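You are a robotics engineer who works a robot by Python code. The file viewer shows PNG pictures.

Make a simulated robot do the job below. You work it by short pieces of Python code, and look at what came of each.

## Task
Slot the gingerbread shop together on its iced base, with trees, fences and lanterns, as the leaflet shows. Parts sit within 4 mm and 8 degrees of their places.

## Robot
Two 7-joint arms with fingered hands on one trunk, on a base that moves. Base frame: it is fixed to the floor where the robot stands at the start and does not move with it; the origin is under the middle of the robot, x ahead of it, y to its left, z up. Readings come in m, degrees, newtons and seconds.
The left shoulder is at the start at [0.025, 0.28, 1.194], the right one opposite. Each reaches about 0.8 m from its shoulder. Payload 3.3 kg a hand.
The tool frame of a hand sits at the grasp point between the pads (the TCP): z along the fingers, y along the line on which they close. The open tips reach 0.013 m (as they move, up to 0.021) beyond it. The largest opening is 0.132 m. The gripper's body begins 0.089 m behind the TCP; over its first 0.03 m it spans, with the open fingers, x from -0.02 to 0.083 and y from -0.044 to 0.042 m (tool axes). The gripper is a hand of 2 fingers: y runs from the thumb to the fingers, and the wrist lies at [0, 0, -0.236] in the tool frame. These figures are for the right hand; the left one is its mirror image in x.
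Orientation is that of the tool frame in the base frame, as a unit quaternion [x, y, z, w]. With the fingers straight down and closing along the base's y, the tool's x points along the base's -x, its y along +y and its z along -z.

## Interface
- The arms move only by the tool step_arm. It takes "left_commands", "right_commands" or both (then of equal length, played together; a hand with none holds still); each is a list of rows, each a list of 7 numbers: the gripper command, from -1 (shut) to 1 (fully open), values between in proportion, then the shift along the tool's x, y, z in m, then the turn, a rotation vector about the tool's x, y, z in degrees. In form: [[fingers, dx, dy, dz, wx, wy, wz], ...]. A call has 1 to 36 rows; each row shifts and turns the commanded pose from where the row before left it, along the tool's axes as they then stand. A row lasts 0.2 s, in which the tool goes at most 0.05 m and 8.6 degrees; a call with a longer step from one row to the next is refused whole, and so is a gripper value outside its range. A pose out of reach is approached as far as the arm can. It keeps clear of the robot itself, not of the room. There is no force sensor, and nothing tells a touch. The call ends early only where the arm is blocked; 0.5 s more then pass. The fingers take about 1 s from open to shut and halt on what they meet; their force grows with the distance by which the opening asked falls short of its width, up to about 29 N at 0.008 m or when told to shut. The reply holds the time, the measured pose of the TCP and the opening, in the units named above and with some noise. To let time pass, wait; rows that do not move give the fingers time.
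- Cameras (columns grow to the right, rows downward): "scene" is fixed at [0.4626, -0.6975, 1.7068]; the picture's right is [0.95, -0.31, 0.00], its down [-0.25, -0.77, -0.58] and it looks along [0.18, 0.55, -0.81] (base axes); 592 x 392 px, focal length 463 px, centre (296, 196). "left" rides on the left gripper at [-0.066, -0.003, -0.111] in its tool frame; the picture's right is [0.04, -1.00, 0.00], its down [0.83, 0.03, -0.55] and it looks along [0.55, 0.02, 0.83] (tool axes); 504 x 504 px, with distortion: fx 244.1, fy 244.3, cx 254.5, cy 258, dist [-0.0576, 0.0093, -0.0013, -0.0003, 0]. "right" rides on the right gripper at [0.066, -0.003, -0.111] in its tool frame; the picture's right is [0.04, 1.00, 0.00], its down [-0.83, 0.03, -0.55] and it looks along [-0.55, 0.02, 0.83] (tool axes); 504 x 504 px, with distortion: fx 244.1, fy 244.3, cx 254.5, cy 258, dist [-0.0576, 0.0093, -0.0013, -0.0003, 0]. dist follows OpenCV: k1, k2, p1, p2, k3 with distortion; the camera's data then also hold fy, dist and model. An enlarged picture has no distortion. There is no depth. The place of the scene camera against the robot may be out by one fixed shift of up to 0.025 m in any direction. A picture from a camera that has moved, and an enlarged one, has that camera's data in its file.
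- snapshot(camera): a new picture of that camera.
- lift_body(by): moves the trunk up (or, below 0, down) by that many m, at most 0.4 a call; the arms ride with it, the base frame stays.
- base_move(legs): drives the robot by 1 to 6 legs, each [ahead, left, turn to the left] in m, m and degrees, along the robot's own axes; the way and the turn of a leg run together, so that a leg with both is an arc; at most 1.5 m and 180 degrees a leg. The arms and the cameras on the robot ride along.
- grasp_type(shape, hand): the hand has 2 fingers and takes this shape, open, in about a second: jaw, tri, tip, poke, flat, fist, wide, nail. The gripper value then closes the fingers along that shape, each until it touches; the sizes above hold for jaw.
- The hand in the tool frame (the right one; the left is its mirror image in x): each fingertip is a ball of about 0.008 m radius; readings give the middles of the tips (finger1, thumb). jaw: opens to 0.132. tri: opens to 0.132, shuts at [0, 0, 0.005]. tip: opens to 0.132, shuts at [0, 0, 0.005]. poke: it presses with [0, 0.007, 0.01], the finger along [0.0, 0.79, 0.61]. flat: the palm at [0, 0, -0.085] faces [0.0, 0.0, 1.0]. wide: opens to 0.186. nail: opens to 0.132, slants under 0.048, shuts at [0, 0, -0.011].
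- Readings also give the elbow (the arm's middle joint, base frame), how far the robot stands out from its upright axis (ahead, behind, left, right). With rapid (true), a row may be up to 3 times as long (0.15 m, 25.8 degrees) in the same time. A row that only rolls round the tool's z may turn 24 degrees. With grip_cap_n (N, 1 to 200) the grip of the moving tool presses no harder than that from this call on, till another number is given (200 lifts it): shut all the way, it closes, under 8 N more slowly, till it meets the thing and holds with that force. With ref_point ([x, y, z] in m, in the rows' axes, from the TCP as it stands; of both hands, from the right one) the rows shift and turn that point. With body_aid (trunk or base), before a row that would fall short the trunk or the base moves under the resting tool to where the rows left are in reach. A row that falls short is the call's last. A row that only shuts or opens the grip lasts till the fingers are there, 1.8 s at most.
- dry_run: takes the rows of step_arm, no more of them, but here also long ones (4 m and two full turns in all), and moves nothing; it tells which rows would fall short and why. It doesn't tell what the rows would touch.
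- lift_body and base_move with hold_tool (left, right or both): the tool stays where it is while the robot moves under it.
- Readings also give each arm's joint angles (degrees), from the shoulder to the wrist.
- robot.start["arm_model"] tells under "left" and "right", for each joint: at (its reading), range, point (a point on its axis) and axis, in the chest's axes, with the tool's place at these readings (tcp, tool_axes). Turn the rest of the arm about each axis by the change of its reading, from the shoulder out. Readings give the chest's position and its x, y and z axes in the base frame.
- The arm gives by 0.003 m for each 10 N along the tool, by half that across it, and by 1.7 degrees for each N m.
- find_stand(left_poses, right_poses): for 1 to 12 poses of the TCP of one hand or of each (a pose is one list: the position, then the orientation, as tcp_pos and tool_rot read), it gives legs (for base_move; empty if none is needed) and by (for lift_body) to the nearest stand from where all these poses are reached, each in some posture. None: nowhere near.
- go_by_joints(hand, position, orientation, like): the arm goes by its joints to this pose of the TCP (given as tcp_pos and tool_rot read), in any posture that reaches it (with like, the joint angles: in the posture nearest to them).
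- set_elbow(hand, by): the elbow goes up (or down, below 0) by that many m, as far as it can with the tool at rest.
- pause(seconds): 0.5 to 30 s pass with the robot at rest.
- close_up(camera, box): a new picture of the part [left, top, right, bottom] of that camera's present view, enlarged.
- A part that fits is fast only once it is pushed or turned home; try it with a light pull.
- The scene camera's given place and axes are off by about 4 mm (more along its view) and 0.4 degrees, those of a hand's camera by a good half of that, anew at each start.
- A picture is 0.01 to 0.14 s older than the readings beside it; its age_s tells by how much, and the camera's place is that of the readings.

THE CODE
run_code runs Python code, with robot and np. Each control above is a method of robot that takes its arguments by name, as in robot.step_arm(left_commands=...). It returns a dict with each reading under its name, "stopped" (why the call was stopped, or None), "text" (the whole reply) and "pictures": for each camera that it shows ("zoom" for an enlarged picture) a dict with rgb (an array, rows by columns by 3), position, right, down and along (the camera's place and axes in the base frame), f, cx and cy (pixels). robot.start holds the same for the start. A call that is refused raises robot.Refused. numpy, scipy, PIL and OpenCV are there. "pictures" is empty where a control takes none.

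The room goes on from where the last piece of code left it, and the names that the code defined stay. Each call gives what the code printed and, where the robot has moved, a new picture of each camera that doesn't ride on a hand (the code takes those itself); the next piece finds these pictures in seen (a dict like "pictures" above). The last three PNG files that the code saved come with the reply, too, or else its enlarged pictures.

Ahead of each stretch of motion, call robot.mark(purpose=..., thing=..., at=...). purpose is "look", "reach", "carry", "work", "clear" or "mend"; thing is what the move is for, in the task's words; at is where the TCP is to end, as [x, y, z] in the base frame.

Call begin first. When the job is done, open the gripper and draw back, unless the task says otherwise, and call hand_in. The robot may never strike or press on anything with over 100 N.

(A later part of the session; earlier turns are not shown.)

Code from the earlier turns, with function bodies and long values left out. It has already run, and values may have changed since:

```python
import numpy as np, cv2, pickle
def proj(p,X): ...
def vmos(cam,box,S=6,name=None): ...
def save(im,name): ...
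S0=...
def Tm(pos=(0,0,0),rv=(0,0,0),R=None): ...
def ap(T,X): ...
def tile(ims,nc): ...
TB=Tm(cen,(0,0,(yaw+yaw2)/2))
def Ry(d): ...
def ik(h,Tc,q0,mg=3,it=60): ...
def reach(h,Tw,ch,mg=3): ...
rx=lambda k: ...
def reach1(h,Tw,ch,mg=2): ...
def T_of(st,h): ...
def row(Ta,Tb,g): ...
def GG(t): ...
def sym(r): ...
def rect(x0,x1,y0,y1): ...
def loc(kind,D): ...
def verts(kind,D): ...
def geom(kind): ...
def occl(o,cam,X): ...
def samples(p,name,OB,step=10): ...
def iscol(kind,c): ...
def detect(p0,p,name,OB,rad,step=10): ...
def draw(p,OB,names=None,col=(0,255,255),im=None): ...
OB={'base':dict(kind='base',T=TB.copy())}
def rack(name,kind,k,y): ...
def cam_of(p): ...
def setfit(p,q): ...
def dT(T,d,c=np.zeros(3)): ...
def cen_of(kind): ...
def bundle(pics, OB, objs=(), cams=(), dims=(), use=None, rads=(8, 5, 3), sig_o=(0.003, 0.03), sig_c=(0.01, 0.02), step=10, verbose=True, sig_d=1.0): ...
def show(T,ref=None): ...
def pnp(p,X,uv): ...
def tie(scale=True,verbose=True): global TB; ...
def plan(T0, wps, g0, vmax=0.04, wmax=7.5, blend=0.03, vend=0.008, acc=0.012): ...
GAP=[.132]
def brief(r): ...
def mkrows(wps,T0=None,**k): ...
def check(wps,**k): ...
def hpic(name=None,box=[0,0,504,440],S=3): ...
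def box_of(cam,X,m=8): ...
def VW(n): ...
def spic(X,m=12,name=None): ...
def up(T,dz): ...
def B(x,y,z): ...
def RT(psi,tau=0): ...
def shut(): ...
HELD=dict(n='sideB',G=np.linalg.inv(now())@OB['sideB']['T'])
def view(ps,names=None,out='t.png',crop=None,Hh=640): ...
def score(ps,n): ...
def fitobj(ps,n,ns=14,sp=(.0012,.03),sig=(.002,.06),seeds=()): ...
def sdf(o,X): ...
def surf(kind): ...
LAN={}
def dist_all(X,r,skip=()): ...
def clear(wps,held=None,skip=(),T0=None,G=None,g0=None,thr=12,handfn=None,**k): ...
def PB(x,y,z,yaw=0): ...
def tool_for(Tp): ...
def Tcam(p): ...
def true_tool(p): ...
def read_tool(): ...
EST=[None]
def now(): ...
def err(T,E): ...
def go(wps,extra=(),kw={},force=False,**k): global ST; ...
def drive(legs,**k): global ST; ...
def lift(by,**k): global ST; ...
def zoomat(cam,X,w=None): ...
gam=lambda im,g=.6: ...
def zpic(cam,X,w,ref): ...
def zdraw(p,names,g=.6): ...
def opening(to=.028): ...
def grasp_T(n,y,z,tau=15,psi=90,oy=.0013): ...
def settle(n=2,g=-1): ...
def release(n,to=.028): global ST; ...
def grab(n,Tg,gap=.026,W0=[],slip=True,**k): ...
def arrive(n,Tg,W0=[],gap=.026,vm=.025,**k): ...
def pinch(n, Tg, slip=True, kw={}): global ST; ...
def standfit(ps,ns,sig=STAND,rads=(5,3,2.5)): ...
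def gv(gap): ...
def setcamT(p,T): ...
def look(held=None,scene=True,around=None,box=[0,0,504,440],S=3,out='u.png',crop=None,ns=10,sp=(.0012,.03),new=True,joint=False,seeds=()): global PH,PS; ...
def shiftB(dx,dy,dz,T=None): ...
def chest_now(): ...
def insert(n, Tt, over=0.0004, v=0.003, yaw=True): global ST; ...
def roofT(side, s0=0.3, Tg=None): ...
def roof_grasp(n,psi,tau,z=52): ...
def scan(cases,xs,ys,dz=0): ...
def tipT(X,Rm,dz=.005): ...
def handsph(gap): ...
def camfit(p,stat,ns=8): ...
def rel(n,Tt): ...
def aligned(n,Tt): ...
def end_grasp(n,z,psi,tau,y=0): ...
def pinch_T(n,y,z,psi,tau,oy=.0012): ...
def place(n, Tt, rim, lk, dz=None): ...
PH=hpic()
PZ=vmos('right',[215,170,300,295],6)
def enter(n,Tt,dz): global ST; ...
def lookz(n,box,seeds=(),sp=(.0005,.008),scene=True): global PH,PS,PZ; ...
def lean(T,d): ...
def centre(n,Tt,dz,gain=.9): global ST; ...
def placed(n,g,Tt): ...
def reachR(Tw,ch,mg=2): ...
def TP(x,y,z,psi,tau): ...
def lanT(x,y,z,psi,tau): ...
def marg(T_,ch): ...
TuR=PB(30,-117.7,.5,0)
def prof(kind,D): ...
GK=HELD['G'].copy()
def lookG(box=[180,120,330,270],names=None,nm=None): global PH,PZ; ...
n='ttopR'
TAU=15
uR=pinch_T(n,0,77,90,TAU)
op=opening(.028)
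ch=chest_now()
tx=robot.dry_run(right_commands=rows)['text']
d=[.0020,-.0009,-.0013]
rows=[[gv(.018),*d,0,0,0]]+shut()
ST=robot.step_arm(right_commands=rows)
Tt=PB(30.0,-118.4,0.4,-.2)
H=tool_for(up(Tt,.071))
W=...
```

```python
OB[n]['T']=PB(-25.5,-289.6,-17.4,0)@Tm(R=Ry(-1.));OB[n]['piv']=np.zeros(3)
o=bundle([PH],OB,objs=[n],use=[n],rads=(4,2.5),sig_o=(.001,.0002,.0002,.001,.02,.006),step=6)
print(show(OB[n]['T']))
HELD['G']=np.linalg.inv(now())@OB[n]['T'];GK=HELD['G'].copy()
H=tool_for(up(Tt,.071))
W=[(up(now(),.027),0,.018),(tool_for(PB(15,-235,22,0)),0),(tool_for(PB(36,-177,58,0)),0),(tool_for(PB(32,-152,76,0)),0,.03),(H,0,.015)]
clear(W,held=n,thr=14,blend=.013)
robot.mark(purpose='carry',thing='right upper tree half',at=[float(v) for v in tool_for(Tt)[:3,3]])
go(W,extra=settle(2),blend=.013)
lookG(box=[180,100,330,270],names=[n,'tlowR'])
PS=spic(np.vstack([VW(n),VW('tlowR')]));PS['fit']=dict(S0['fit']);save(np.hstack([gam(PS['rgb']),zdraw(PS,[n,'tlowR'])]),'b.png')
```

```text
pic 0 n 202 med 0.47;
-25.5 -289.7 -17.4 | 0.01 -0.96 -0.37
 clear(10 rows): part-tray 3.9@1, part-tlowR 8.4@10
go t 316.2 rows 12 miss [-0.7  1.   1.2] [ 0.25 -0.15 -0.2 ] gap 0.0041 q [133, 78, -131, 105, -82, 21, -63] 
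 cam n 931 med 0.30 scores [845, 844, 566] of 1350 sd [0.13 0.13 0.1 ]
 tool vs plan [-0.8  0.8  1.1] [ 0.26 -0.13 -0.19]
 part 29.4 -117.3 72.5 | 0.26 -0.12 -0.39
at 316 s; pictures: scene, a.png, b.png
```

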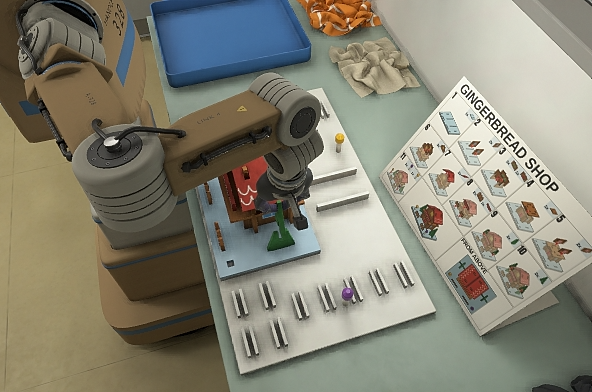

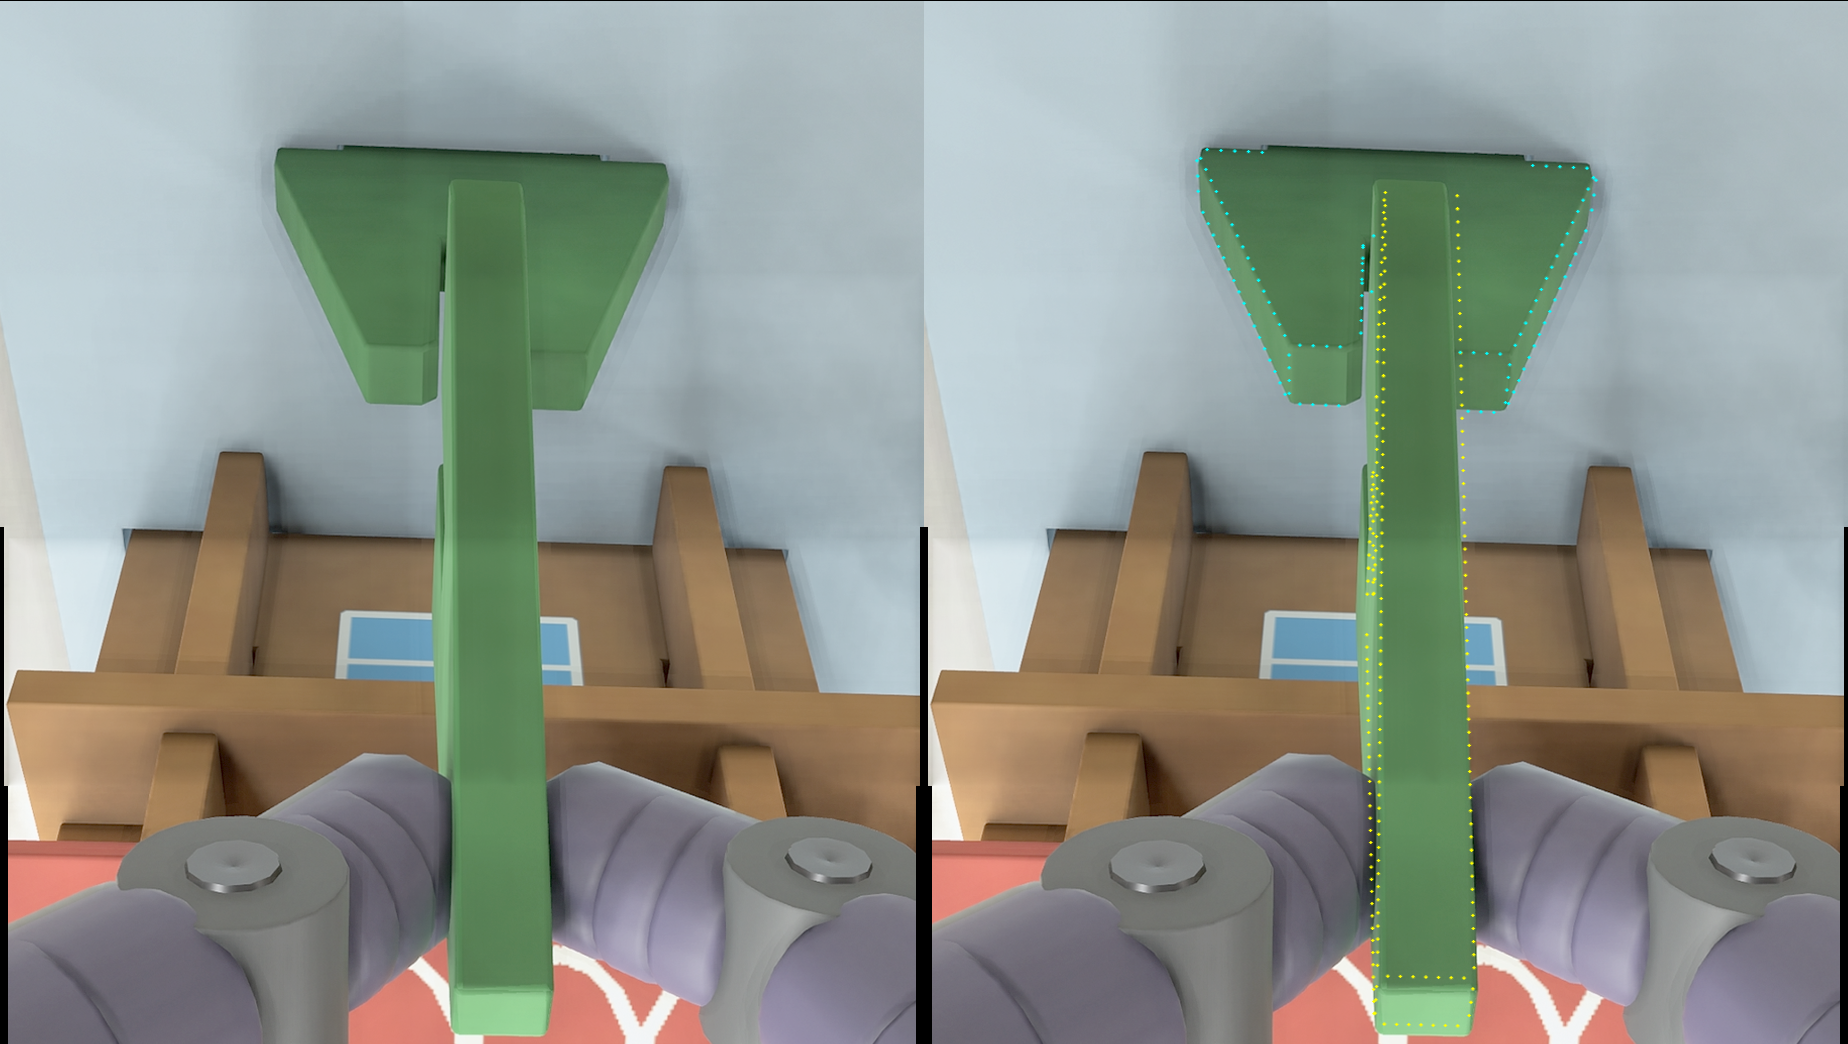

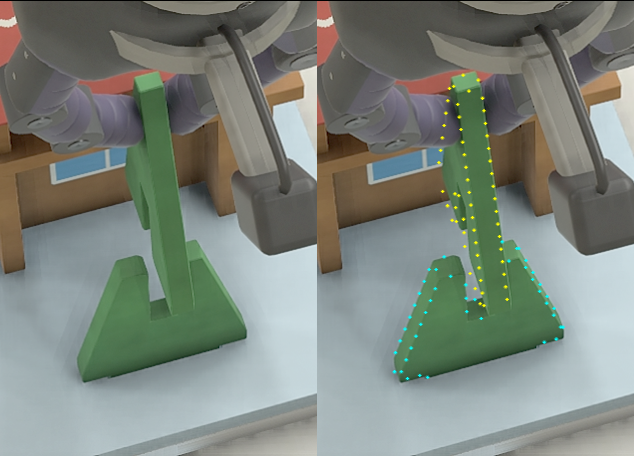

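```python
OB[n]['piv']=ap(np.linalg.inv(HELD['G']),[0,0,.005])
OB[n]['T']=dT(OB[n]['T'],[0,0,0,0,np.radians(-1),0],OB[n]['piv'])
PS['skip']=('floor','roofB','upB','sideA')
for sg in[(.001,.0006,.0006,.004,.02,.01)]:
    o=bundle([PH,PZ,PS],OB,objs=[n],use=[n],rads=(10,6,4,2.5),sig_o=sg,step=6)
print(show(OB[n]['T']),(o['sd'][n]*[1e3,1e3,1e3,57,57,57]).round(2))
standfit([PH,PZ,PS],['tlowR'],sig=(.001,.001,1e-5,.01,.01,.02))
HELD['G']=np.linalg.inv(now())@OB[n]['T']
save(zdraw(PZ,[n,'tlowR']),'a.png');save(cv2.resize(zdraw(PS,[n,'tlowR']),None,fx=2,fy=2,interpolation=cv2.INTER_CUBIC),'b.png')
```

```text
pic 0 n 208 med 0.29; pic 1 n 300 med 0.36; pic 2 n 110 med 0.33;
30.8 -118.0 74.1 | 0.18 -1.06 -0.65 [0.02 0.16 0.15 0.16 0.02 0.04]
  tlowR 30.3 -118.8 -7.2 | -0.17 0.32 89.39 [(104, 0.38), (228, 0.6), (91, 0.32)]
at 316 s; pictures: a.png, b.png
```

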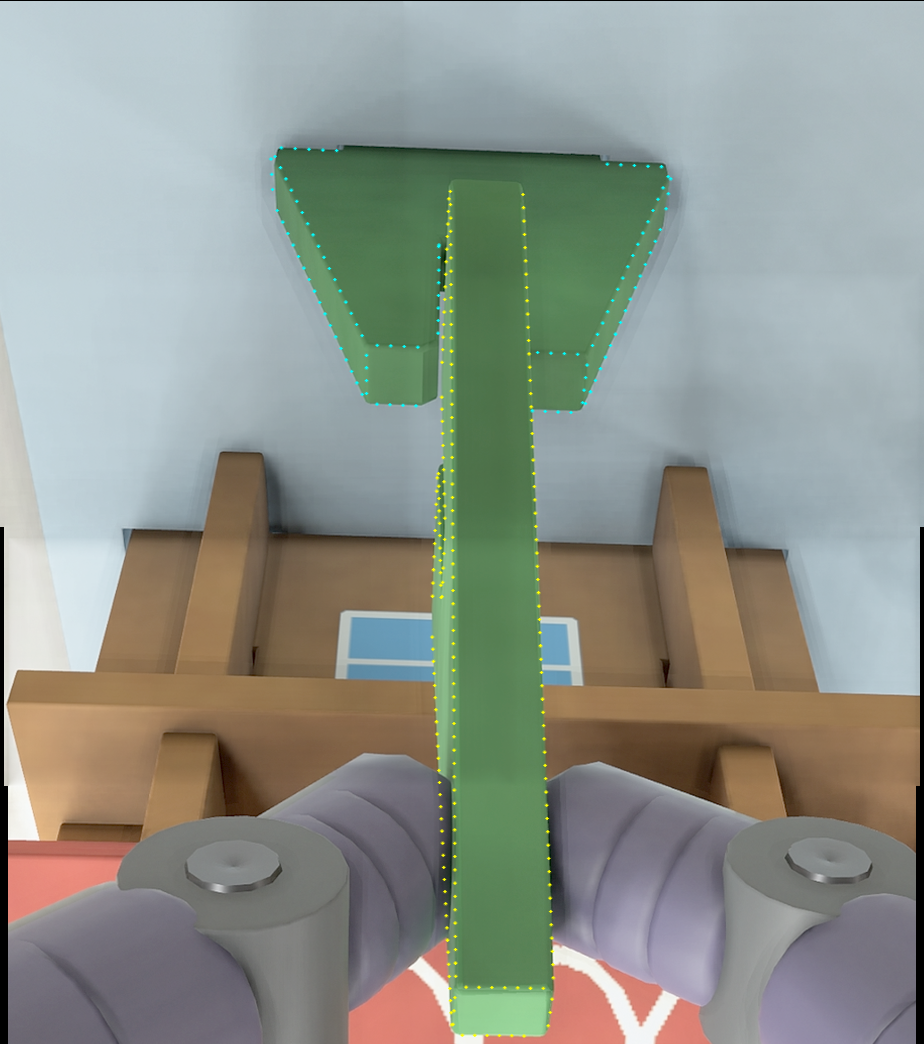

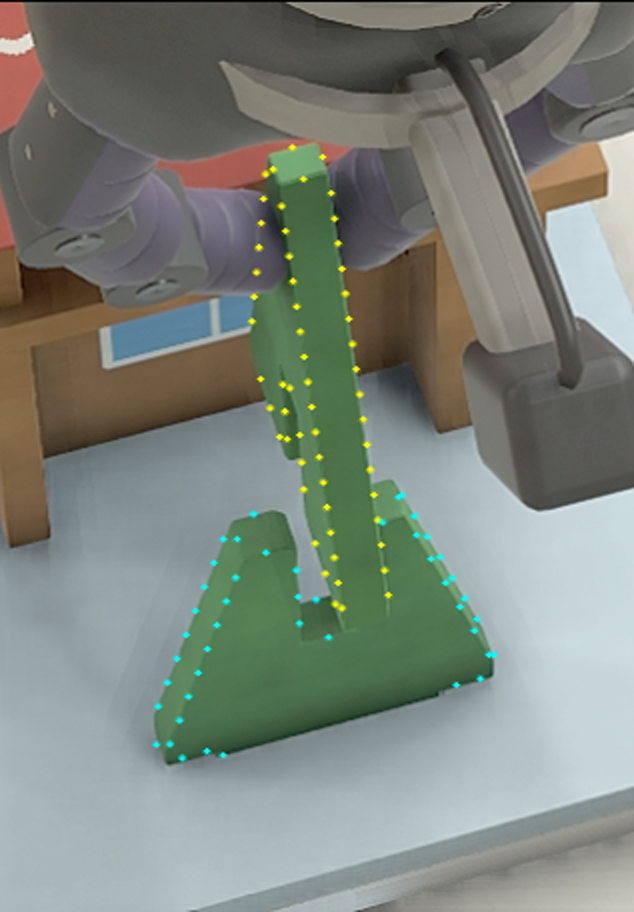

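```python
Tt=PB(30.2,-118.6,0.6,-.55)
W=[(tool_for(up(Tt,.069)),0,.004),(tool_for(up(Tt,.038)),0,.007)]
go(W,extra=settle(2),blend=.002,vend=.003)
lookG(box=[180,100,330,270],names=[n,'tlowR'])
```

```text
go t 318.0 rows 8 miss [ 0.8 -1.5 -0.7] [ 0.18 -0.06  0.33] gap 0.0041 q [126, 77, -133, 103, -75, 20, -65] 
 cam n 882 med 0.36 scores [765, 761] of 1478 sd [0.11 0.09 0.09]
 tool vs plan [ 0.3 -0.8 -0.2] [ 0.22 -0.1   0.36]
 part 30.6 -119.1 38.4 | 0.22 -0.10 -0.19
at 318 s; pictures: scene, a.png
```

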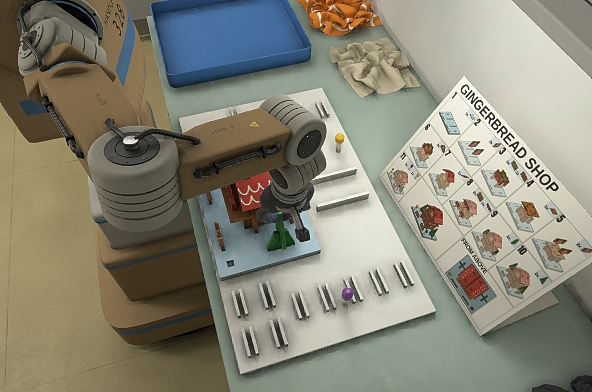

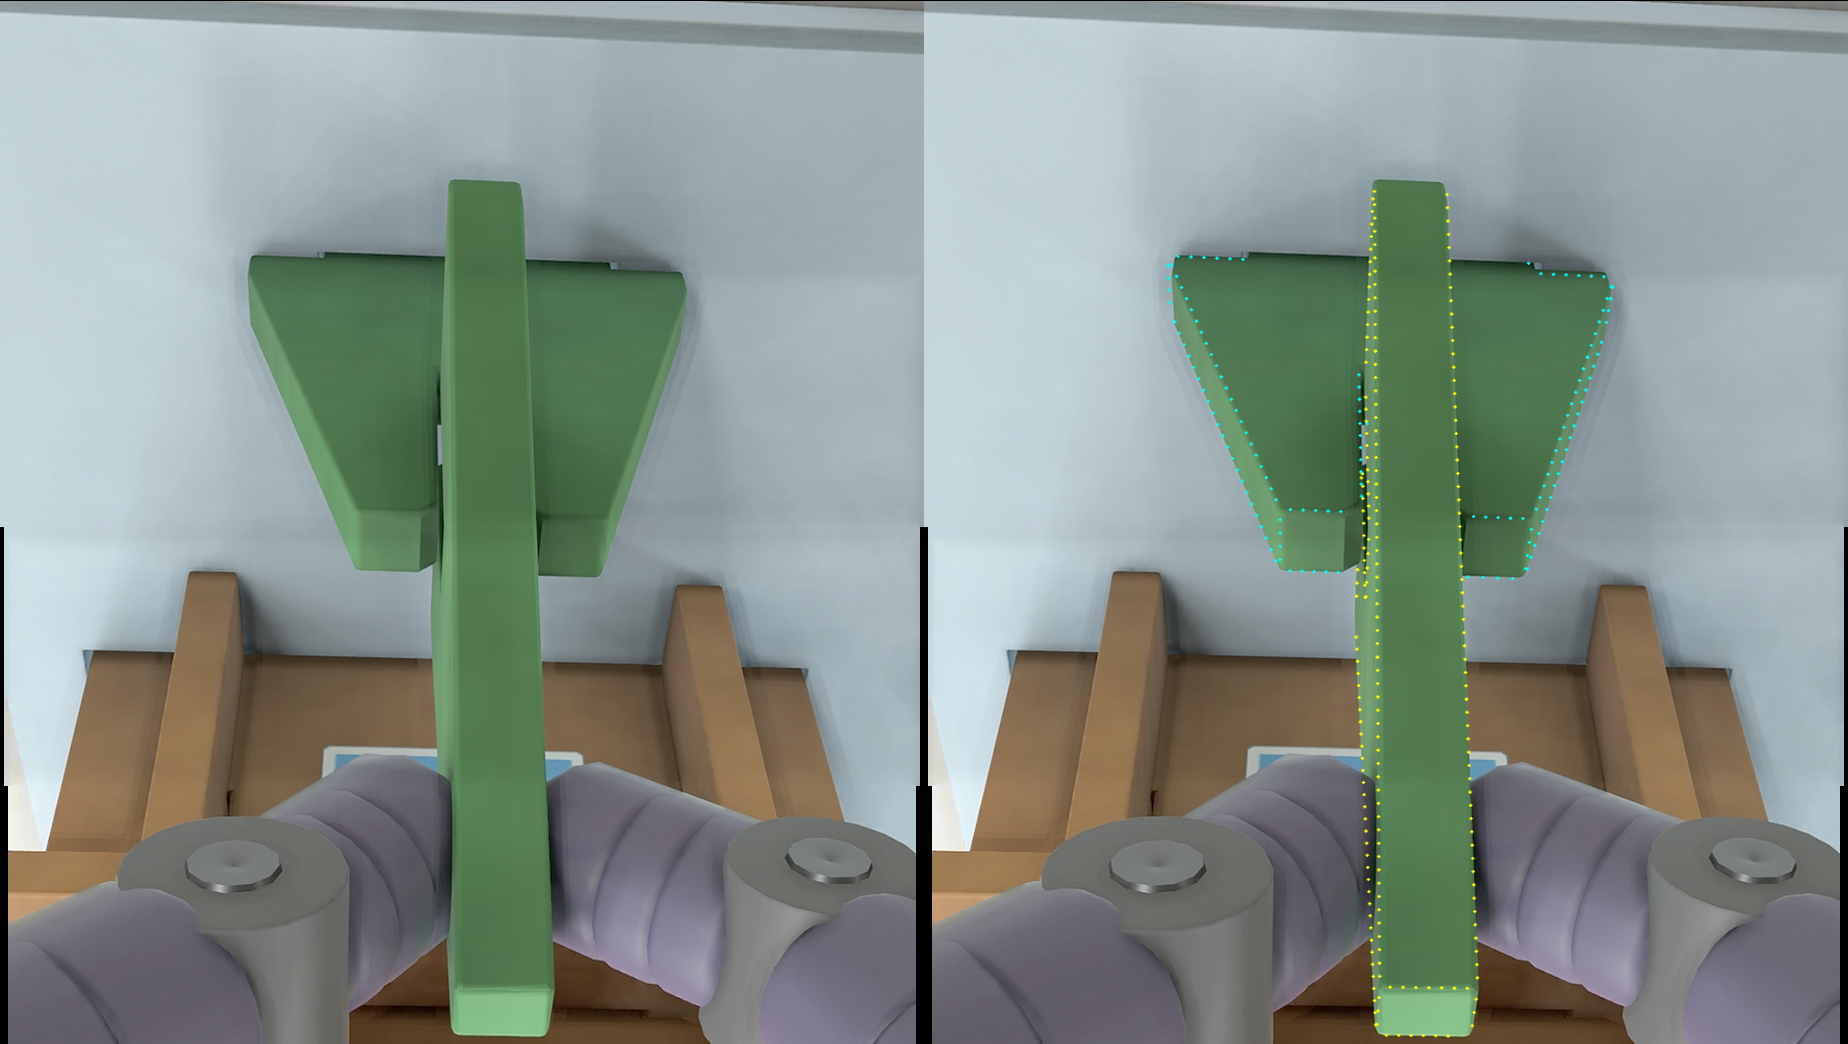

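```python
go([(shiftB(-.3,.5,-11.5),0,.003)],extra=settle(1),vend=.002)
lookG(box=[180,100,330,270],names=[n,'tlowR']);print(show(now()))
```

```text
go t 319.2 rows 5 miss [ 1.  -0.1 -1.6] [ 0.08  0.1  -0.04] gap 0.0041 q [123, 77, -133, 103, -72, 19, -65] 
 cam n 911 med 0.32 scores [813, 809] of 1547 sd [0.1  0.06 0.07]
 tool vs plan [ 0.1  0.3 -0.4] [-0.    0.05  0.01]
 part 30.3 -118.3 26.5 | 0.22 -0.05 -0.17
31.7 -118.8 106.0 | 178.13 15.11 -90.16
at 319 s; pictures: scene, a.png
```

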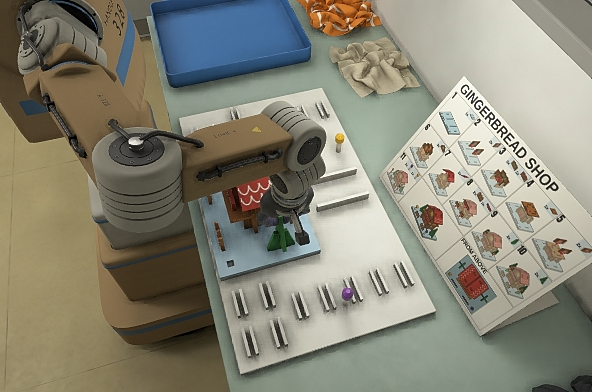

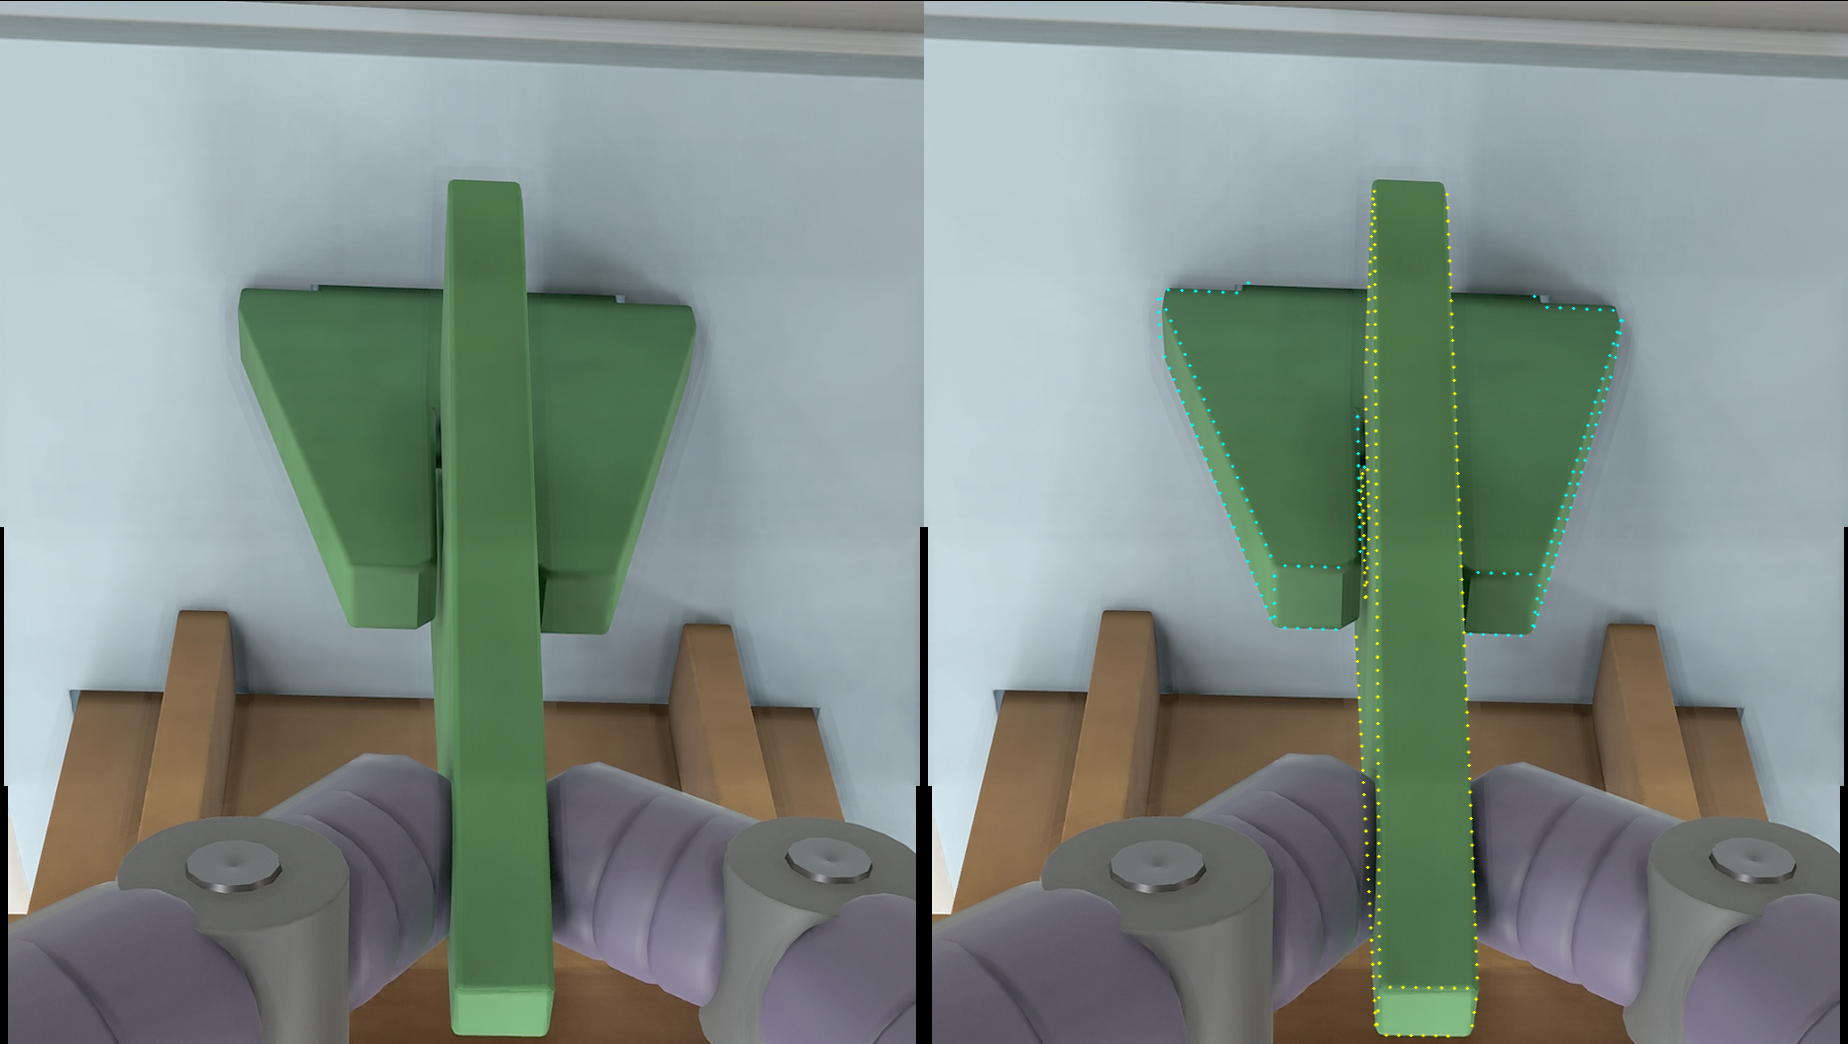

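```python
Th=shiftB(-.1,-.2,-25.9)
go([(up(Th,.004),0,.006),(Th,0,.002)],extra=settle(1),vend=.0015,blend=0)
lookG(box=[180,100,330,270],names=[n,'tlowR']);print(show(now()))
```

```text
go t 320.8 rows 7 miss [ 0.1 -1.   1.1] [-0.02  0.01 -0.02] gap 0.0041 q [115, 76, -130, 101, -68, 17, -66] 
 cam n 779 med 0.45 scores [651, 651] of 1549 sd [0.09 0.12 0.08]
 tool vs plan [ 0.4 -0.4  0. ] [-0.06 -0.01  0.01]
 part 30.6 -119.0 0.7 | 0.16 -0.06 -0.16
32.0 -119.4 80.1 | 178.14 15.05 -90.15
at 321 s; pictures: scene, a.png
```

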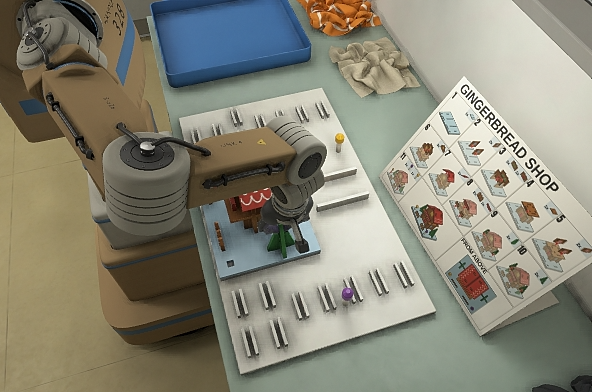

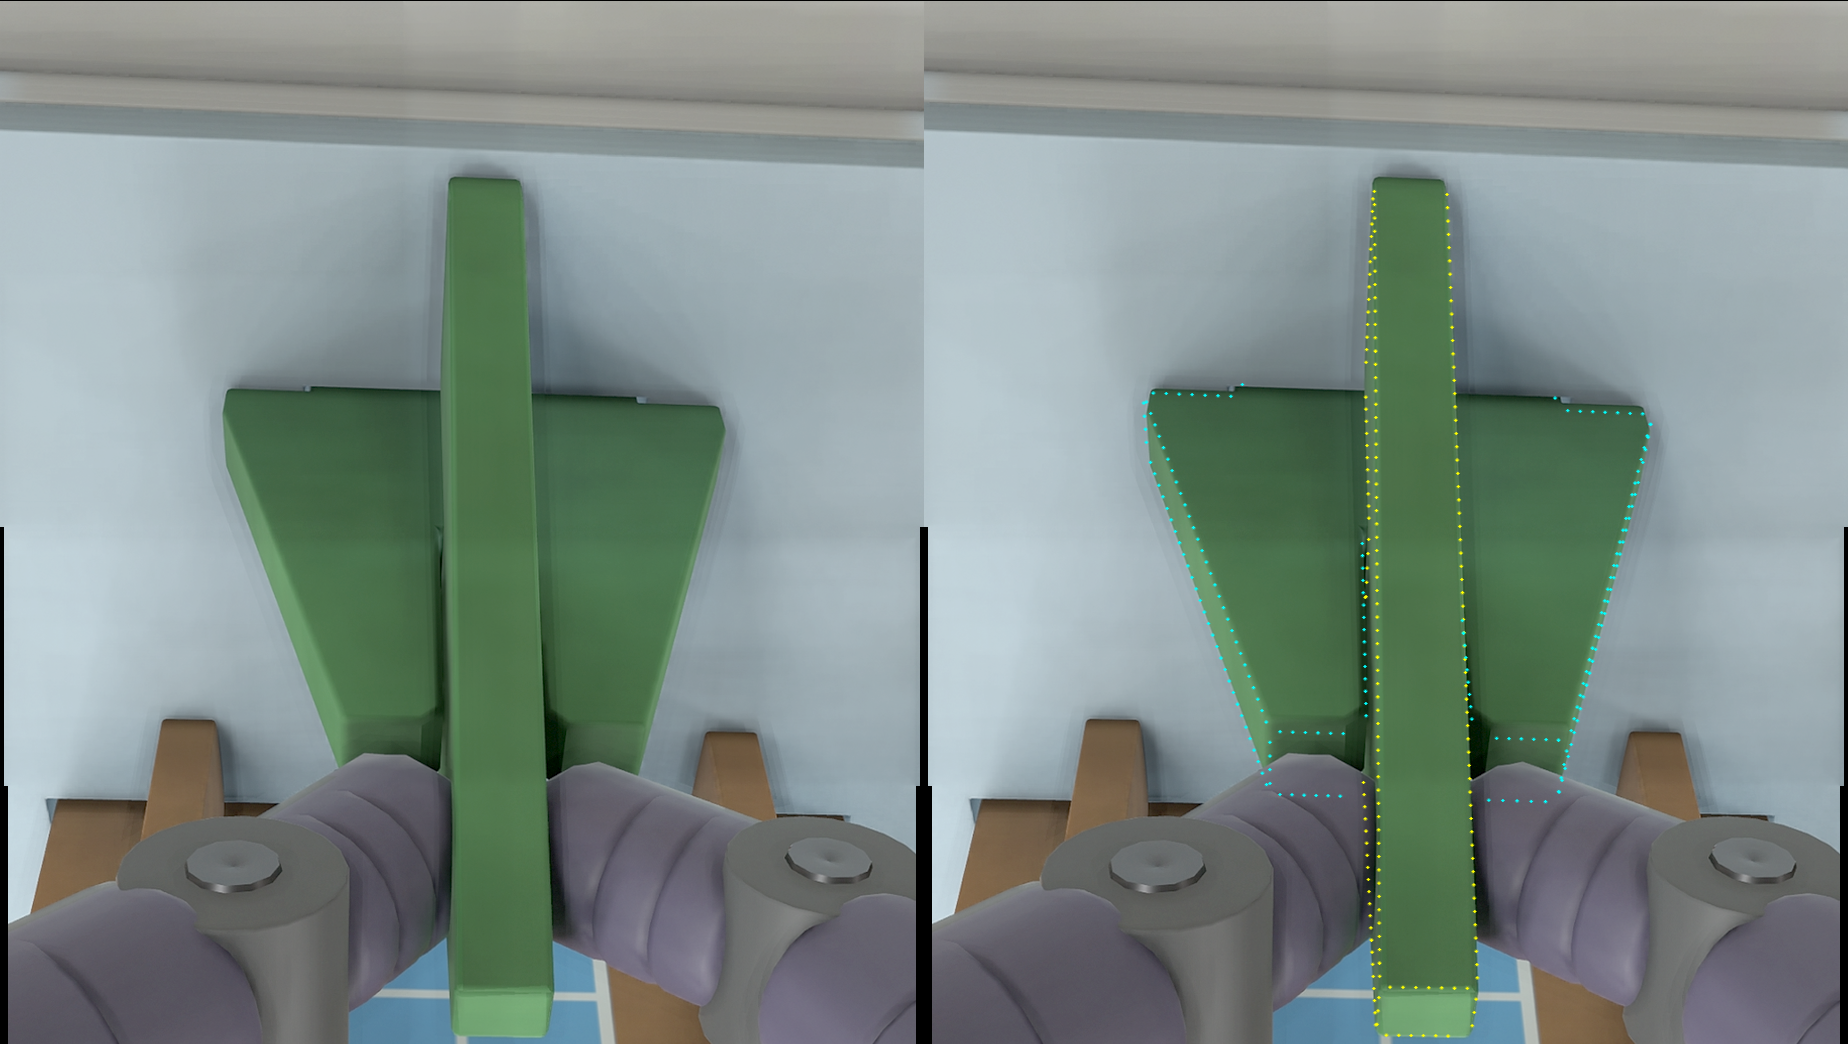

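```python
ims=[]
LP={}
for k,(x,y) in dict(purple=(117.4,-269.9),yellow=(243.6,105.6)).items():
    X=np.array([B(x+a,y+b,z) for a in(-14,14) for b in(-14,14) for z in(-17,45)])
    p=spic(X,m=4);p['fit']=dict(S0['fit']);LP[k]=p
    c=cam_of(p);v=B(x,y,10)-c['position'];ez=TB[:3,2];eu=np.cross(v,ez);eu/=np.linalg.norm(eu)
    ims.append(cv2.resize(gam(p['rgb'],.8),None,fx=4,fy=4,interpolation=cv2.INTER_CUBIC));print(p['rgb'].shape)
save(tile(ims,2),'a.png')
pl=vmos('scene',[385,160,450,250],6);save(cv2.resize(pl['rgb'],None,fx=2,fy=2,interpolation=cv2.INTER_CUBIC),'b.png')
pl=vmos('scene',[440,245,515,325],6);save(cv2.resize(pl['rgb'],None,fx=2,fy=2,interpolation=cv2.INTER_CUBIC),'c.png')
```

```text
(222, 173, 3)
(216, 149, 3)
at 321 s; pictures: a.png, b.png, c.png
```

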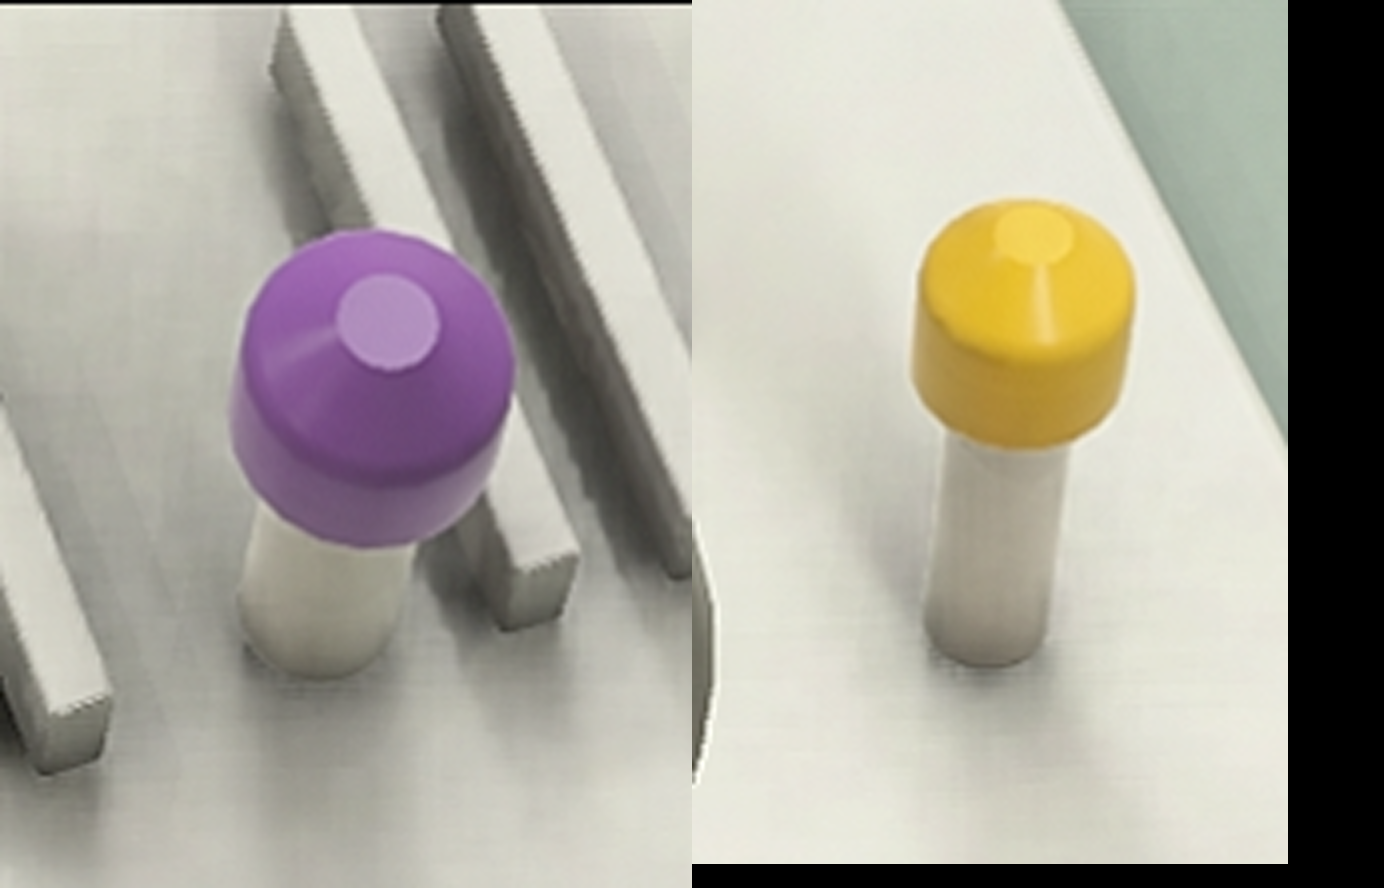

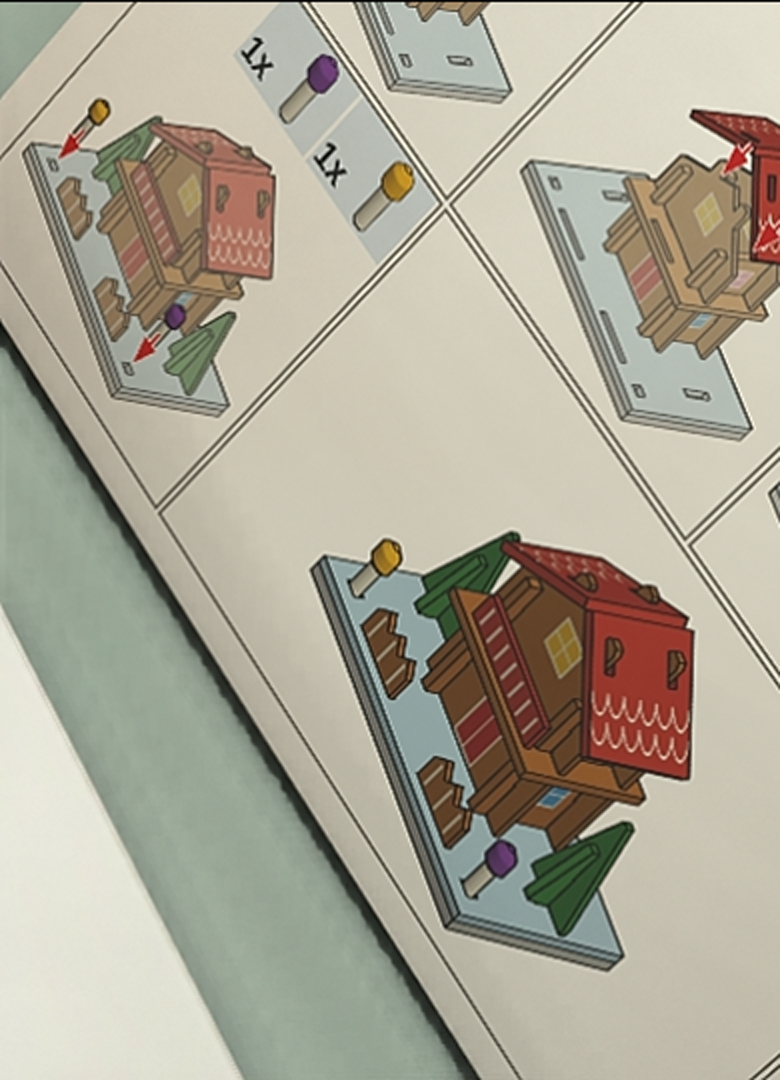

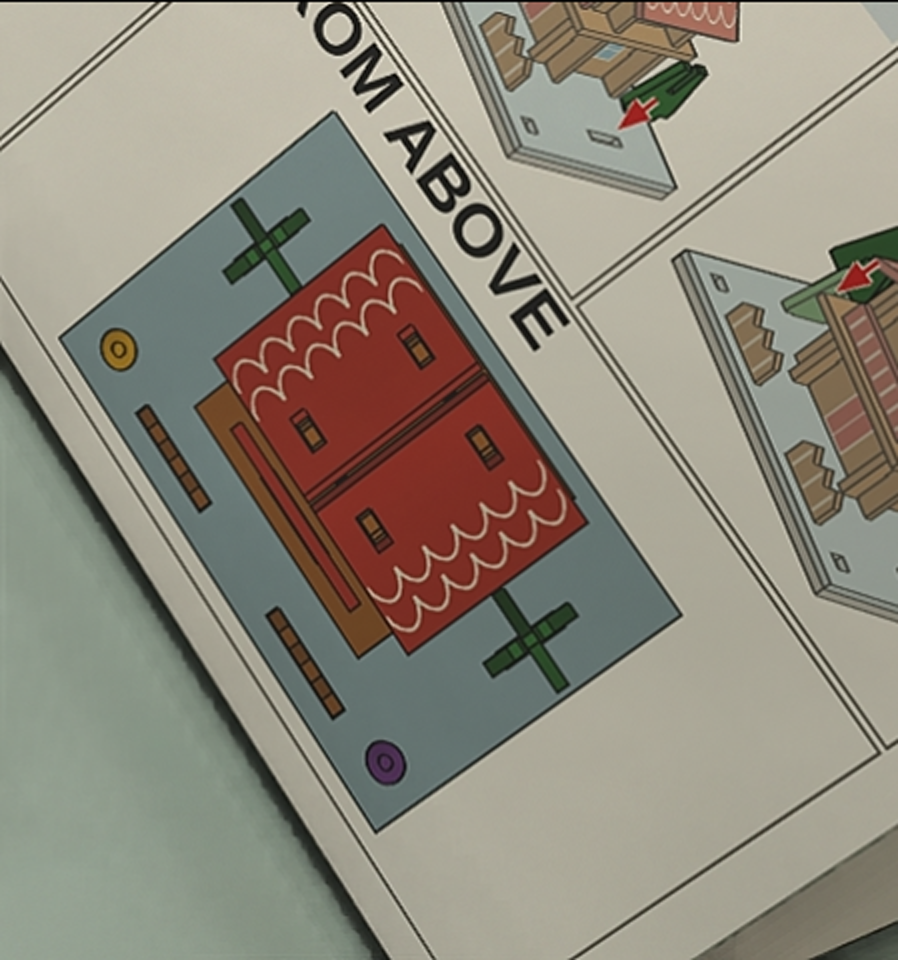

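```python
LD=dict(r1=6.4,h1=38.,r2=11.,h2=52.,r3=4.,h3=60.)
def lan_samples(T,L,cam):
    c=ap(np.linalg.inv(T),cam)*1000;a0=np.arctan2(c[1],c[0]);dh=np.hypot(c[0],c[1]);S=[]
    # (radius key, z key a, z key b, frac, theta, kind)
    def tang(r):return np.arccos(min(1,r/dh))
    for th in np.linspace(-1,1,15)*tang(L['r1'])*.92:S.append(('r1',None,None,0,a0+th,'c'))
    for s in(-1,1):
        for f in np.linspace(.06,.94,14):S.append(('r1',None,'h1',f,a0+s*tang(L['r1']),'l'))
        for f in np.linspace(.15,.85,6):S.append(('r2','h1','h2',f,a0+s*tang(L['r2']),'l'))
    for th in np.linspace(-1,1,21)*tang(L['r2'])*.92:S.append(('r2','h1','h1',0,a0+th,'c'))
    for th in np.linspace(tang(L['r2'])*1.08,2*np.pi-tang(L['r2'])*1.08,21):S.append(('r2','h2','h2',0,a0+th,'c'))
    for th in np.linspace(0,2*np.pi,14,endpoint=False):S.append(('r3','h3','h3',0,a0+th,'c'))
    X,_=lan_X(S,L);t=np.linspace(.004,.35,260);P=X[:,None]+(c-X)[:,None]*t[None,:,None]*(300/np.linalg.norm(c))
    z=P[...,2];R=np.where(z<0,0,np.where(z<L['h1'],L['r1'],np.where(z<L['h2'],L['r2'],np.where(z<L['h3'],L['r2']+(L['r3']-L['r2'])*(z-L['h2'])/(L['h3']-L['h2']),0))))
    vis=~(np.hypot(P[...,0],P[...,1])<R-.15).any(1)
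    return [s for s,v in zip(S,vis) if v]
def lan_X(S,L):
    X=[];Tn=[]
    for r,a,b,f,th,k in S:
        za=L[a] if a else 0;zb=L[b] if b else 0
        X.append([L[r]*np.cos(th),L[r]*np.sin(th),za+(zb-za)*f]);Tn.append([0,0,1] if k=='l' else [-np.sin(th),np.cos(th),0])
    return np.array(X),np.array(Tn)
def lan_det(p,T,L,rad,zmin=-1):
    c=cam_of(p);S=lan_samples(T,L,c['position']);X,Tn=lan_X(S,L);u=proj(c,ap(T,X/1000));e=proj(c,ap(T,(X+.3*Tn)/1000))-u;e/=np.linalg.norm(e,axis=1)[:,None];nr=np.c_[-e[:,1],e[:,0]]
    if 'f32' not in p:p['f32']=cv2.GaussianBlur(p['rgb'].astype(np.float32),(0,0),.7)
    r=np.arange(-rad-2,rad+2.01,.5);pr=0
    for k in(-1,0,1):
        xy=(u[:,None]+r[None,:,None]*nr[:,None]+1.2*k*e[:,None]-.5).astype(np.float32);pr=pr+cv2.remap(p['f32'],xy[...,0],xy[...,1],cv2.INTER_LINEAR)/3
    gr=np.linalg.norm(np.gradient(pr,axis=1),axis=2)*2
    pk=(gr>=np.roll(gr,1,1))&(gr>np.roll(gr,-1,1))&(abs(r)<=rad)&(gr>2.5)
    sc=np.where(pk,np.minimum(gr,25)*np.exp(-.5*(r/(.7*rad))**2),0);j=sc.argmax(1).clip(1,len(r)-2);i=np.arange(len(S));good=(sc[i,j]>0)&(X[:,2]>=zmin)
    a,b,cc=gr[i,j-1],gr[i,j],gr[i,j+1];d=r[j]+.25*(a-cc)/np.minimum(a-2*b+cc,-1e-9)
    H,W=p['rgb'].shape[:2];good&=(u[:,0]>4)&(u[:,0]<W-4)&(u[:,1]>4)&(u[:,1]<H-4)
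    return [s for s,g in zip(S,good) if g],(u+d[:,None]*nr)[good],nr[good]
def lan_fit(items,sig,dims=False,rads=(7,4,2.5,2),piv=np.zeros(3),zmin=-1):
    # items: {name:(T,[pics])}
    ks=list(items);T0={k:items[k][0] for k in ks};L0=dict(LD);dk=list(LD) if dims else [];x=np.zeros(6*len(ks)+len(dk));sg=np.r_[np.tile(sig,len(ks)),np.full(len(dk),2.)]
    def st(x):return {k:dT(T0[k],x[6*i:6*i+6],piv) for i,k in enumerate(ks)},{**L0,**{k:L0[k]+x[6*len(ks)+i] for i,k in enumerate(dk)}}
    for rad in rads:
        Ts,L=st(x);blk=[(k,p,*lan_det(p,Ts[k],L,rad,zmin)) for k in ks for p in items[k][1]];blk=[b for b in blk if len(b[2])]
        def f(x):
            Ts,L=st(x);return np.concatenate([((proj(cam_of(p),ap(Ts[k],lan_X(S,L)[0]/1000))-u)*nr).sum(1) for k,p,S,u,nr in blk])
        for it in range(3):
            r=f(x);J=np.array([(f(x+np.eye(len(x))[i]*sg[i]*.01)-r)/(sg[i]*.01) for i in range(len(x))]).T;w=1/(1+(r/max(.6,rad/4))**2)
            A=J.T@(J*w[:,None])+np.diag(1/sg**2);x=x-np.linalg.solve(A,J.T@(w*r)+x/sg**2)
    Ts,L=st(x);LD.update(L);print(' n',[len(b[2]) for b in blk],'med %.2f'%np.median(abs(f(x))),'sd',(np.sqrt(np.diag(np.linalg.inv(A)))[:6]*[1e3,1e3,1e3,57,57,57]).round(2))
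    for k in ks:print(' ',k,show(Ts[k]))
    return Ts
def lan_draw(p,T,sc=1,g=.8,base=False):
    im=draw(cam_of(p),OB,['base'],im=gam(p['rgb'],g)) if base else gam(p['rgb'],g)
    im=cv2.resize(im,None,fx=sc,fy=sc,interpolation=cv2.INTER_CUBIC);c=cam_of(p)
    for u in proj(c,ap(T,lan_X(lan_samples(T,LD,c['position']),LD)[0]/1000)):cv2.circle(im,tuple(np.round((u*sc-.5)*8).astype(int)),12,(255,0,0),-1,cv2.LINE_AA,3)
    return im
STANDL=np.array([.002,.002,1e-5,1e-5,1e-5,1e-5])
LT=lan_fit(dict(purple=(PB(117.4,-269.9,-17.4),[LP['purple']]),yellow=(PB(243.6,105.6,-17.4),[LP['yellow']])),STANDL,dims=True,rads=(8,5,4,2.5,2))
print({k:round(v,2) for k,v in LD.items()})
save(tile([lan_draw(LP[k],LT[k],4) for k in LT],2),'a.png')
```

```text
n [97, 105] med 0.22 sd [0.08 0.1  0.01 0.   0.   0.  ]
  purple 117.7 -269.8 -17.4 | 0.00 0.00 -0.00
  yellow 245.4 107.7 -17.4 | -0.00 -0.00 0.00
{'r1': np.float64(6.35), 'h1': np.float64(39.12), 'r2': np.float64(10.72), 'h2': np.float64(52.31), 'r3': np.float64(3.94), 'h3': np.float64(58.83)}
at 321 s; pictures: a.png
```

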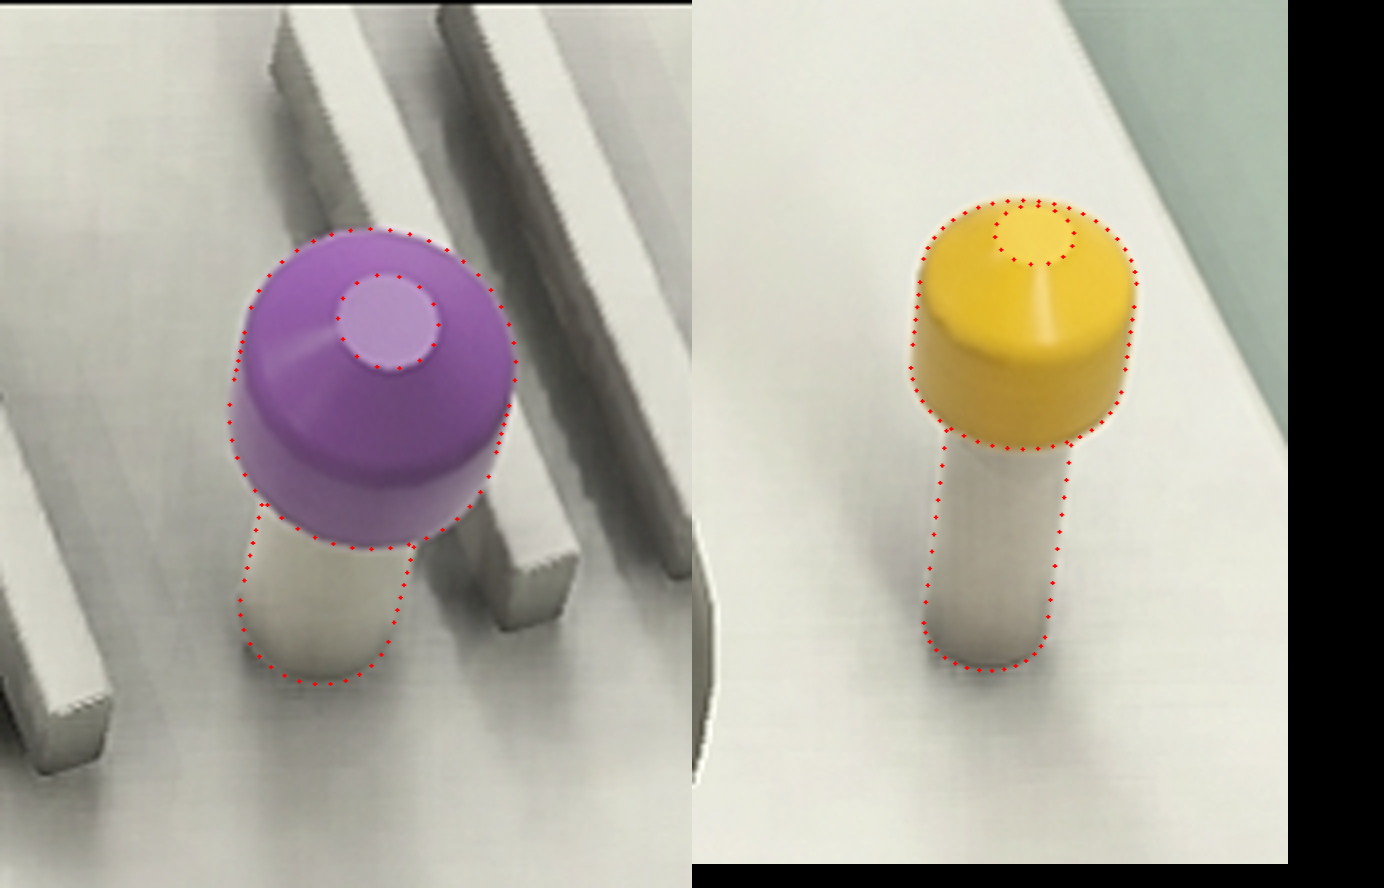

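```python
for k in LT:LAN[k]=LT[k][:3,3].copy()
ch=chest_now()
ZG=45.7
def lanG(T,psi,tau):return tipT(ap(T,[0,0,ZG/1000]),RT(psi,tau))@Tm([0,.0005,0])
TpP=PB(-79.8,-124.8,-7.2);TpY=PB(-79.8,124.8,-7.2)
for psi,tau in[(90,0),(90,5),(90,10),(70,5),(70,10),(60,10)]:
    g=lanG(LT['purple'],psi,tau);print('purple',psi,tau,marg(g,ch),marg(up(g,.04),ch),'place',[(p_,marg(lanG(TpP,p_,tau),ch),marg(up(lanG(TpP,p_,tau),.03),ch)) for p_ in(45,70,90,120)])
for psi,tau in[(90,10),(90,15),(70,15),(110,15)]:
    g=lanG(LT['yellow'],psi,tau);print('yellow',psi,tau,marg(g,ch),marg(up(g,.04),ch),'place',[(p_,marg(lanG(TpY,p_,tau),ch),marg(up(lanG(TpY,p_,tau),.03),ch)) for p_ in(160,180,200,220)])
```

```text
purple 90 0 16 16 place [(45, 12, 2), (70, 12, 2), (90, 12, 2), (120, 12, 2)]
purple 90 5 16 12 place [(45, 12, 8), (70, 12, 8), (90, 12, 12), (120, 16, 5)]
purple 90 10 5 5 place [(45, 12, 8), (70, 16, 12), (90, 16, 16), (120, 16, 16)]
purple 70 5 16 16 place [(45, 12, 8), (70, 12, 8), (90, 12, 12), (120, 16, 5)]
purple 70 10 16 16 place [(45, 12, 8), (70, 16, 12), (90, 16, 16), (120, 16, 16)]
purple 60 10 16 16 place [(45, 12, 8), (70, 16, 12), (90, 16, 16), (120, 16, 16)]
yellow 90 10 16 16 place [(160, 5, 2), (180, 8, 2), (200, 8, 5), (220, 8, 5)]
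yellow 90 15 16 16 place [(160, 8, 5), (180, 12, 8), (200, 12, 8), (220, 12, 8)]
yellow 70 15 16 16 place [(160, 8, 5), (180, 12, 8), (200, 12, 8), (220, 12, 8)]
yellow 110 15 5 12 place [(160, 8, 5), (180, 12, 8), (200, 12, 8), (220, 12, 8)]
at 321 s; pictures: none, as the robot has not moved
```

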